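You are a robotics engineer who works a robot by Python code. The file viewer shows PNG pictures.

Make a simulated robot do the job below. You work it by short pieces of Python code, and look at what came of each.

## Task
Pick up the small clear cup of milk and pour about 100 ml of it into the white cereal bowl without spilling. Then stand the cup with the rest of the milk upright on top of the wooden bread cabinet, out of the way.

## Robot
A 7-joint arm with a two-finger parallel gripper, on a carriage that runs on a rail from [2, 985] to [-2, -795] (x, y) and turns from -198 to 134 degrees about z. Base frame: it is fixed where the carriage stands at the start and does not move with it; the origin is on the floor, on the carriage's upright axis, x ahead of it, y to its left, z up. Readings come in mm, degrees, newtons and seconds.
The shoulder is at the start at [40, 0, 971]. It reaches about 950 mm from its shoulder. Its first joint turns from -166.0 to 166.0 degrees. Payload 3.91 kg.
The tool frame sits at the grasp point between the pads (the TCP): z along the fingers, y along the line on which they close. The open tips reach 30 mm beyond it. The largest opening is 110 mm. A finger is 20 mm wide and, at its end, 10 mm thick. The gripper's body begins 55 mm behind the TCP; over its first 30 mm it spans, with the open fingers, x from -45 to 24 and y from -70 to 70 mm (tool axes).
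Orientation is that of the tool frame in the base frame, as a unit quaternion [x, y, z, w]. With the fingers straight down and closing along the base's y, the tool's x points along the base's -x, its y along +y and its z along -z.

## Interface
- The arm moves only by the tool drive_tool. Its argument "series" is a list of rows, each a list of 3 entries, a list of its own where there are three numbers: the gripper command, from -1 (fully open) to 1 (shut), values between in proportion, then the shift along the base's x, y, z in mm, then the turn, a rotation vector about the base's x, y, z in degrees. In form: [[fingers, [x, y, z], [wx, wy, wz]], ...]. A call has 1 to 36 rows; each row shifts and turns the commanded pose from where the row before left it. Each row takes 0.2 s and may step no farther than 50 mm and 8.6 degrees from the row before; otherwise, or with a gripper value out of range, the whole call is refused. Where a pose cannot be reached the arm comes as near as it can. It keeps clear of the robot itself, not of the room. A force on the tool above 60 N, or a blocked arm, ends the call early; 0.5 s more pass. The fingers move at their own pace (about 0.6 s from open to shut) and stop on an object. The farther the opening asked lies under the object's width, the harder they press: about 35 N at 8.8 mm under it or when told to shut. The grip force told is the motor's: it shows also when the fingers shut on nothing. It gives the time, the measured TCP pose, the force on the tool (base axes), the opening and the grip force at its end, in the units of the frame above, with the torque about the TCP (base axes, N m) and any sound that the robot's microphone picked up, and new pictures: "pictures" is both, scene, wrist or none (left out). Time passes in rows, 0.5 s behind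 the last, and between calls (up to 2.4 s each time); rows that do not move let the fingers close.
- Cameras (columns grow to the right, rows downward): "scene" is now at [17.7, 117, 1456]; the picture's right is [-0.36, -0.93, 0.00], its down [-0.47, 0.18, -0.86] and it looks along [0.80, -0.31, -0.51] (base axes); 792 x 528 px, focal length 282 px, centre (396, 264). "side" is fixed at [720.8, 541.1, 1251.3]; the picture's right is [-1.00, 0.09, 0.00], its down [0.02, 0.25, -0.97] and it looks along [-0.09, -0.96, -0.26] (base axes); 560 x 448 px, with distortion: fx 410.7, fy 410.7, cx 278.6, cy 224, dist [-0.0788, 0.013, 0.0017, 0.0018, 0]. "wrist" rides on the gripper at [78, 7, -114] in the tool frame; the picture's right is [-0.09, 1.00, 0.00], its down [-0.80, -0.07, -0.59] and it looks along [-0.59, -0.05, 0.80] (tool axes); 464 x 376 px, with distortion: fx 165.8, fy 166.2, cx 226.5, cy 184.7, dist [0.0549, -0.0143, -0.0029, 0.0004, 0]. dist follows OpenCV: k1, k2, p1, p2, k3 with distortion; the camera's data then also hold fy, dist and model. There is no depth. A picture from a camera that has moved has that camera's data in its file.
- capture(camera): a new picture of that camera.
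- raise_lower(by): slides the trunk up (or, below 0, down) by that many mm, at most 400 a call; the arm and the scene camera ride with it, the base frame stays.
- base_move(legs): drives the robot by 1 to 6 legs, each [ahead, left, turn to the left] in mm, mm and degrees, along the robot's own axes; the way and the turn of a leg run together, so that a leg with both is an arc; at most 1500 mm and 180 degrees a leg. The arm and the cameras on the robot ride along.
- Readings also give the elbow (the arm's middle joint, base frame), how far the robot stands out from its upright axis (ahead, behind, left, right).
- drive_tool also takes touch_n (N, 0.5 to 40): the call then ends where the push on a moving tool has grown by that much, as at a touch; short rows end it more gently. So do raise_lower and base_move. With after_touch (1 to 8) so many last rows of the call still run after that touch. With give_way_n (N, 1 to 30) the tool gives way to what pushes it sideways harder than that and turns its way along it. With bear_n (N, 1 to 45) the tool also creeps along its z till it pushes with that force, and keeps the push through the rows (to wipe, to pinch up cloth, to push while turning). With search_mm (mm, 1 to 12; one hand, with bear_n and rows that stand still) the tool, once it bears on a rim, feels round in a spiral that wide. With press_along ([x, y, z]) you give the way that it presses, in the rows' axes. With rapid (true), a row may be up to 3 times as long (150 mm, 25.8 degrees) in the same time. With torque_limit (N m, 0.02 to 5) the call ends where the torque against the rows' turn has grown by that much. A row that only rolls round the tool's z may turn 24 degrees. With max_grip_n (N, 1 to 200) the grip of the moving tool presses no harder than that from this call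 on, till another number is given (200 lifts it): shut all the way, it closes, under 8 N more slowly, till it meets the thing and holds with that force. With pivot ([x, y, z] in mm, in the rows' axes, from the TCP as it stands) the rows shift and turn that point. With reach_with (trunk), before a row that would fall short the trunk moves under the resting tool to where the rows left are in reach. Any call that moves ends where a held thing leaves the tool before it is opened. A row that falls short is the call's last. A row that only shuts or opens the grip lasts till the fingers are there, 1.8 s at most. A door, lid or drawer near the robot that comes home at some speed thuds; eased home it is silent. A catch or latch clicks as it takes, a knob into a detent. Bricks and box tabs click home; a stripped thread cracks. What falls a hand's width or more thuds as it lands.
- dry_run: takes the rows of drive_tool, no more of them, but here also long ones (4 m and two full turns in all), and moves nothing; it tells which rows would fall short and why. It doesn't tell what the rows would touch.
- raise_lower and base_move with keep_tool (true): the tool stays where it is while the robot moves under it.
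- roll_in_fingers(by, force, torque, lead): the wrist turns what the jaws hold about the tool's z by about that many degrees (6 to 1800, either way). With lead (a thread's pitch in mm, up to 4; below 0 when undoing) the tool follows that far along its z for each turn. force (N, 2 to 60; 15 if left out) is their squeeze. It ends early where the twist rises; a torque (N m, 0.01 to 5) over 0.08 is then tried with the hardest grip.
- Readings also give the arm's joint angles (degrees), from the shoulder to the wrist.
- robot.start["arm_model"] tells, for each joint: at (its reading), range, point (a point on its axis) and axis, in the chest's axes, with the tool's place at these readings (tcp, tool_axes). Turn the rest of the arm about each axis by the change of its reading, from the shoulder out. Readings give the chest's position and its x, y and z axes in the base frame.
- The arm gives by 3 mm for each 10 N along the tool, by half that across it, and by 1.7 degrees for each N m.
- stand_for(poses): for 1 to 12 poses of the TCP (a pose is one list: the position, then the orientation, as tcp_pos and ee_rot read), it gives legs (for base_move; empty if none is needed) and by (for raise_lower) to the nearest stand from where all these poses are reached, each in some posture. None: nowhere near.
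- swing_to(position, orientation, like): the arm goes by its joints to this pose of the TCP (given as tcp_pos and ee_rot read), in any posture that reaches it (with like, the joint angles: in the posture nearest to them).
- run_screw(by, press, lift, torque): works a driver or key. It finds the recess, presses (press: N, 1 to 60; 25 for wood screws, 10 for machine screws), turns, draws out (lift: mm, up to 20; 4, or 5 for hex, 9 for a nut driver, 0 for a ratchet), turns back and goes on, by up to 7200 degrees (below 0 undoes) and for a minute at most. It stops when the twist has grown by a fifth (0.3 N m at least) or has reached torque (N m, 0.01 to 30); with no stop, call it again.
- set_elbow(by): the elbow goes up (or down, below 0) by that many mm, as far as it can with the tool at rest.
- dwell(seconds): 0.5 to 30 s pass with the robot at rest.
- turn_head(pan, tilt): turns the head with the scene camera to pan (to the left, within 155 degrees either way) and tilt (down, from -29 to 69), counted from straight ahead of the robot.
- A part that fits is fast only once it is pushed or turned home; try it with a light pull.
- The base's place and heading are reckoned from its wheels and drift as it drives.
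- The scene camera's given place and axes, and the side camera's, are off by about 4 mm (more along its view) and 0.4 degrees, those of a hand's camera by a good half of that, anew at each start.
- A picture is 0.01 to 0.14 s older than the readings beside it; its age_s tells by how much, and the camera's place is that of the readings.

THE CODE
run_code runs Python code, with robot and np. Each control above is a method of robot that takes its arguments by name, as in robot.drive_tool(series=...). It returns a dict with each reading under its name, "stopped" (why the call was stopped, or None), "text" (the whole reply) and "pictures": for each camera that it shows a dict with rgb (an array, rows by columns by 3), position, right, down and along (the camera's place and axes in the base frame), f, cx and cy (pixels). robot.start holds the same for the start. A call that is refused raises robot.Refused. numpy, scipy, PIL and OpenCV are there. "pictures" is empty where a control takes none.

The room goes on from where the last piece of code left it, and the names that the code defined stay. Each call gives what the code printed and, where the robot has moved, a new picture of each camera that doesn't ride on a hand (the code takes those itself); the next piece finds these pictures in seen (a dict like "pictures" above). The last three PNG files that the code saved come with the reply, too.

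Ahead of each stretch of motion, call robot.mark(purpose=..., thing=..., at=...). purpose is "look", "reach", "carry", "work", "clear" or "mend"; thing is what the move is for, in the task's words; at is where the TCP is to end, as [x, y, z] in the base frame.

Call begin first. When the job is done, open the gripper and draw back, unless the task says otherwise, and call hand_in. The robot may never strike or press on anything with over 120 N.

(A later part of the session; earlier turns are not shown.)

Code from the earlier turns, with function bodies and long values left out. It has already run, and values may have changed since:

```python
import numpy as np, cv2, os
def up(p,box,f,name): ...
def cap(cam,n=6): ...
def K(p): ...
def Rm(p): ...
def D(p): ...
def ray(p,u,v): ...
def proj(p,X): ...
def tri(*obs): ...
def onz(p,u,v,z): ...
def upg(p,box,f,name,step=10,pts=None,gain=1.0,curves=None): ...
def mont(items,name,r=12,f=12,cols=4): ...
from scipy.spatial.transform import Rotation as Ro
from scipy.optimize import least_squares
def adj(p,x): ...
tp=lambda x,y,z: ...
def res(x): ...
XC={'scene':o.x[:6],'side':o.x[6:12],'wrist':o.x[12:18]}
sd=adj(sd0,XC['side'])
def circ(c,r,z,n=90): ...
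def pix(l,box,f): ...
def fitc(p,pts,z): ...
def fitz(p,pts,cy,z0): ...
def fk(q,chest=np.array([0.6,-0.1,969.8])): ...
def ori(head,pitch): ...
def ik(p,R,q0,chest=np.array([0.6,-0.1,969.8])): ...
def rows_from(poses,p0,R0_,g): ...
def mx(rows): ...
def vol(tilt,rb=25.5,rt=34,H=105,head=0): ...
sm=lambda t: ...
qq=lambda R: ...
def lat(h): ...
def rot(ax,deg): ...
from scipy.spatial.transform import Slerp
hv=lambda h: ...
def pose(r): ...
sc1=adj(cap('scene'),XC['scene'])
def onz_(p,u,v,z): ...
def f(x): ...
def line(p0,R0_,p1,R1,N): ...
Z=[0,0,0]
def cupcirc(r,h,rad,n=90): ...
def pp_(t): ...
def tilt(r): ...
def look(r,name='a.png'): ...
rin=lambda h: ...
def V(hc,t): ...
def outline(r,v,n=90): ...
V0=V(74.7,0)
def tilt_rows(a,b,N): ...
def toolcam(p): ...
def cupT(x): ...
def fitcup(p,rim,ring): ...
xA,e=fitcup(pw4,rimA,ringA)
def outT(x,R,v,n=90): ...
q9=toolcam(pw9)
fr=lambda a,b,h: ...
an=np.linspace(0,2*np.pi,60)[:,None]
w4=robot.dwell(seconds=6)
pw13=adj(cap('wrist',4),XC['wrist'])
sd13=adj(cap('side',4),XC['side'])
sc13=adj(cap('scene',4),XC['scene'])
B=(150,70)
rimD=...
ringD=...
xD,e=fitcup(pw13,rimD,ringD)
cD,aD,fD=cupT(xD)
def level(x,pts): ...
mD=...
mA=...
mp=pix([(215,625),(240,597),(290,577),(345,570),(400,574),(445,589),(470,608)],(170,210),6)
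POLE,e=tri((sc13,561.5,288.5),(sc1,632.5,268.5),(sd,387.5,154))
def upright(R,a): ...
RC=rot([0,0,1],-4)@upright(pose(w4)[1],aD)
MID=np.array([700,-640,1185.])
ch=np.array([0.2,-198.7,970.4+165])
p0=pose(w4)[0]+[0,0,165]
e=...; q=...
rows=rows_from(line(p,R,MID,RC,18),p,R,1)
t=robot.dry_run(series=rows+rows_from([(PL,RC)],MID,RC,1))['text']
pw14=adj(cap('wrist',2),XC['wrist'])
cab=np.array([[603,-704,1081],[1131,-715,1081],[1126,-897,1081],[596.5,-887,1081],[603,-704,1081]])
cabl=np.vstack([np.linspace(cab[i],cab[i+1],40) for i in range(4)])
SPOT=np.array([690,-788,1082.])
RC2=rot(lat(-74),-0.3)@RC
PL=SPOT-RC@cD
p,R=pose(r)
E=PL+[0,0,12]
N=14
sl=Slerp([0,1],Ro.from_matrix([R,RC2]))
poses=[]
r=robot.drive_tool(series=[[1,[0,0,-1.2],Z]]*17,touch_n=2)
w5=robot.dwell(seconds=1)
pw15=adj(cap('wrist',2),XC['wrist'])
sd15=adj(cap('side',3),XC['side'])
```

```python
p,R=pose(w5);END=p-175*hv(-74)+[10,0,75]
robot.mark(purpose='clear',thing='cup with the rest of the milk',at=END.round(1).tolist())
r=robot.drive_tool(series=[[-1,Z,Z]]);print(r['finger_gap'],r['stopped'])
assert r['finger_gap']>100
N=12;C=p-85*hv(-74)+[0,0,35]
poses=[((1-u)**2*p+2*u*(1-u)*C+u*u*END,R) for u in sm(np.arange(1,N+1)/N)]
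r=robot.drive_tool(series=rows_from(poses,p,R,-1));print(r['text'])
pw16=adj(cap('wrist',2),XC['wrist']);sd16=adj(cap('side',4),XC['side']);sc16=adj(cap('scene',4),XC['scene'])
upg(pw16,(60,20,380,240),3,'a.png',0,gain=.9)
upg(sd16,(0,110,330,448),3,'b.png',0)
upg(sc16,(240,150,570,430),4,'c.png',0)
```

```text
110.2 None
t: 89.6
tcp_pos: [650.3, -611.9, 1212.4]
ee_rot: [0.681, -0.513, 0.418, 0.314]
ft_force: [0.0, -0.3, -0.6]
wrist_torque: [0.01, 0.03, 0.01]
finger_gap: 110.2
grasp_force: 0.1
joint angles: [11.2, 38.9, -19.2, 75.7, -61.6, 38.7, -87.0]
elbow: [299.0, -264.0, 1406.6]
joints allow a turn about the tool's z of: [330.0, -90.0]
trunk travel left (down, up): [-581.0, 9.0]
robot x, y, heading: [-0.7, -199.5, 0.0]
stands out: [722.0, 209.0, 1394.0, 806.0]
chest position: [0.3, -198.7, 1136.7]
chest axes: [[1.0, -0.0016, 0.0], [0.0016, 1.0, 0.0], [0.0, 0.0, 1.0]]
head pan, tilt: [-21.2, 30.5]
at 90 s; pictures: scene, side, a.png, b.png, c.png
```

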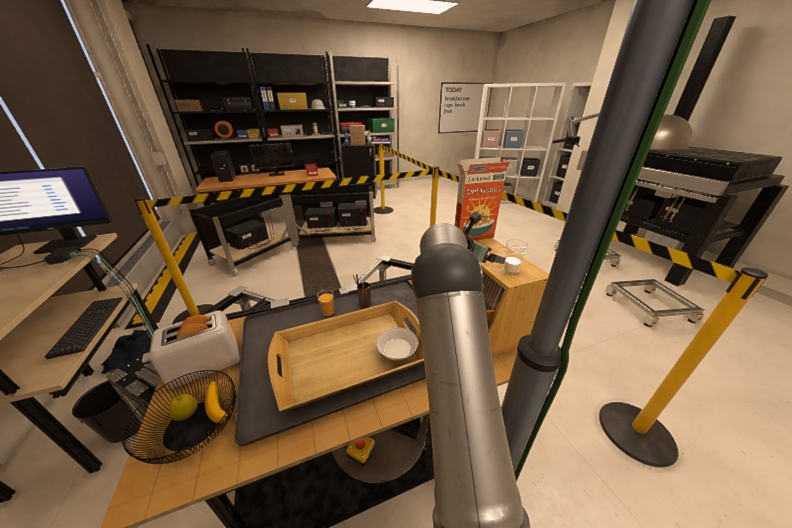

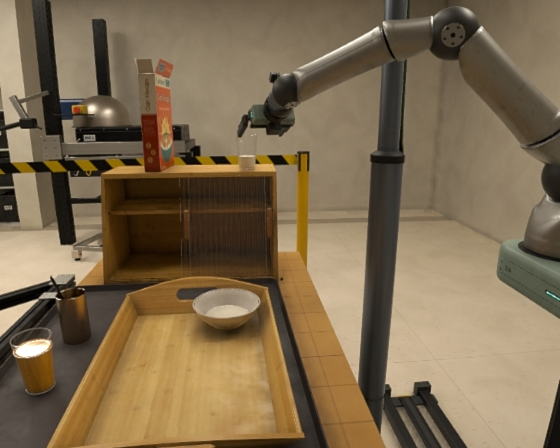

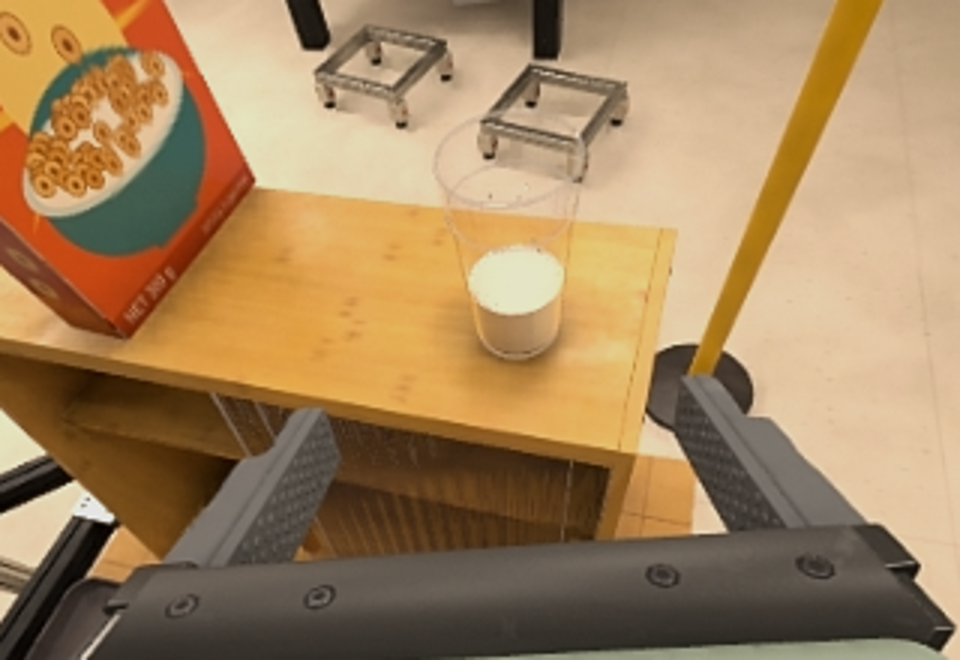

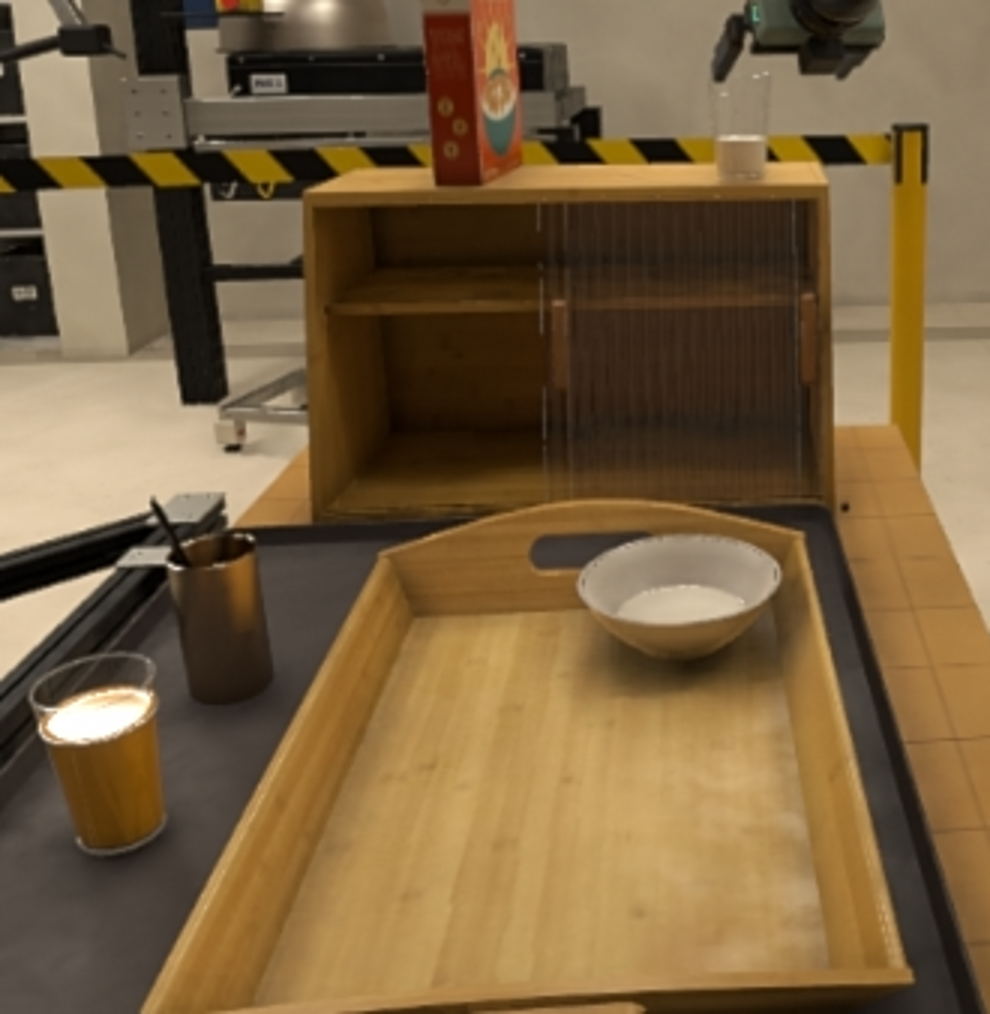

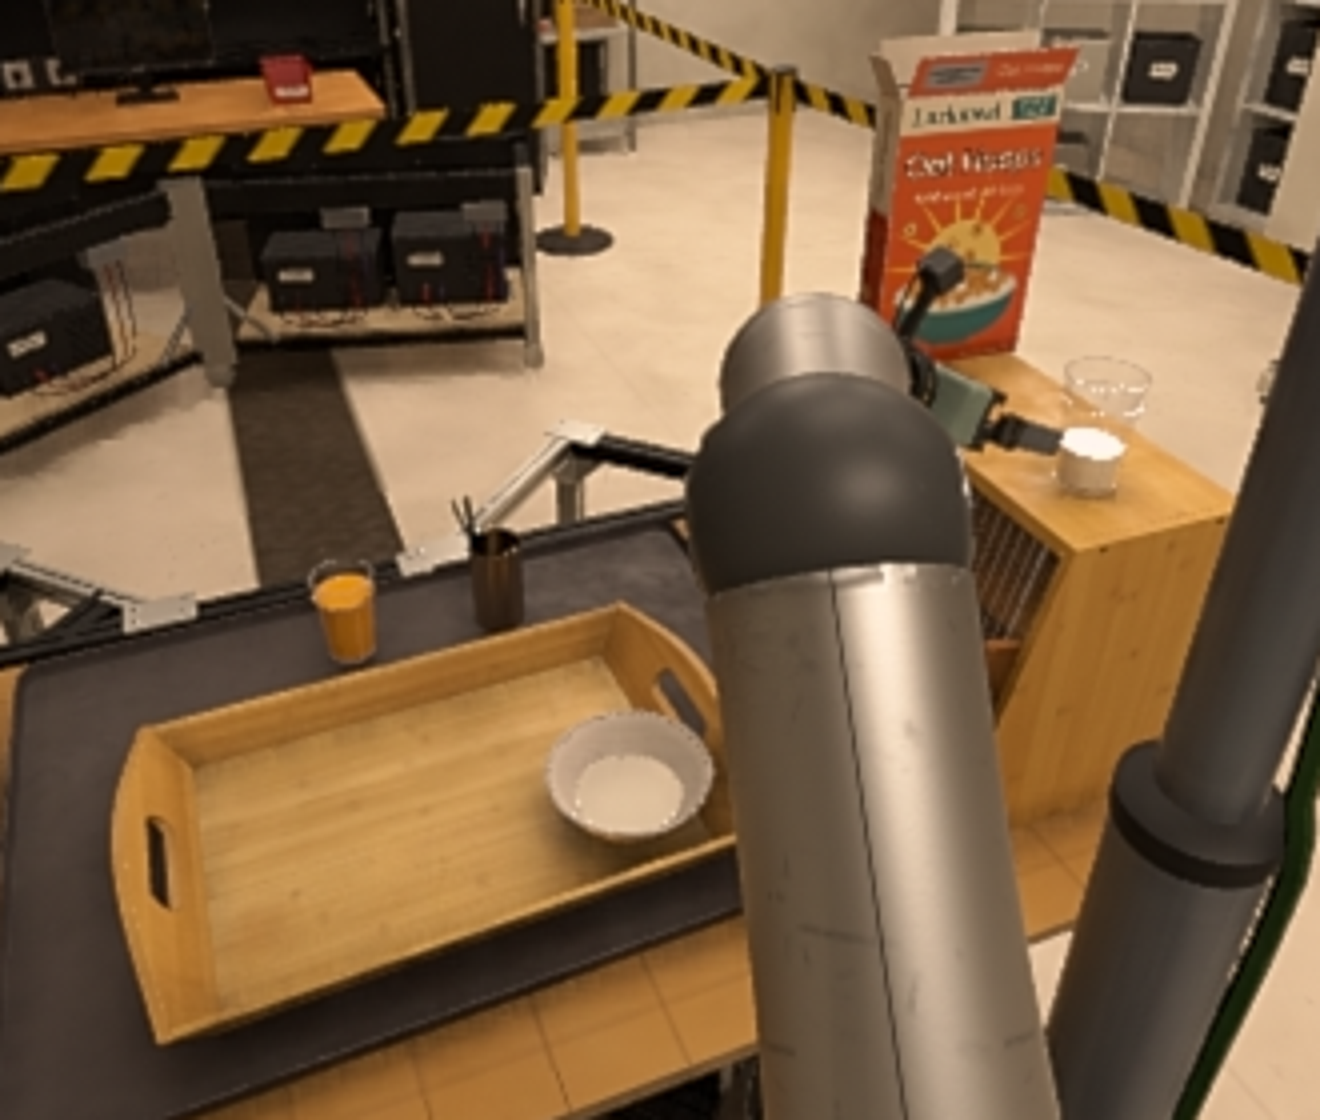

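Request:
hand_in()

```text
Handed in.
```

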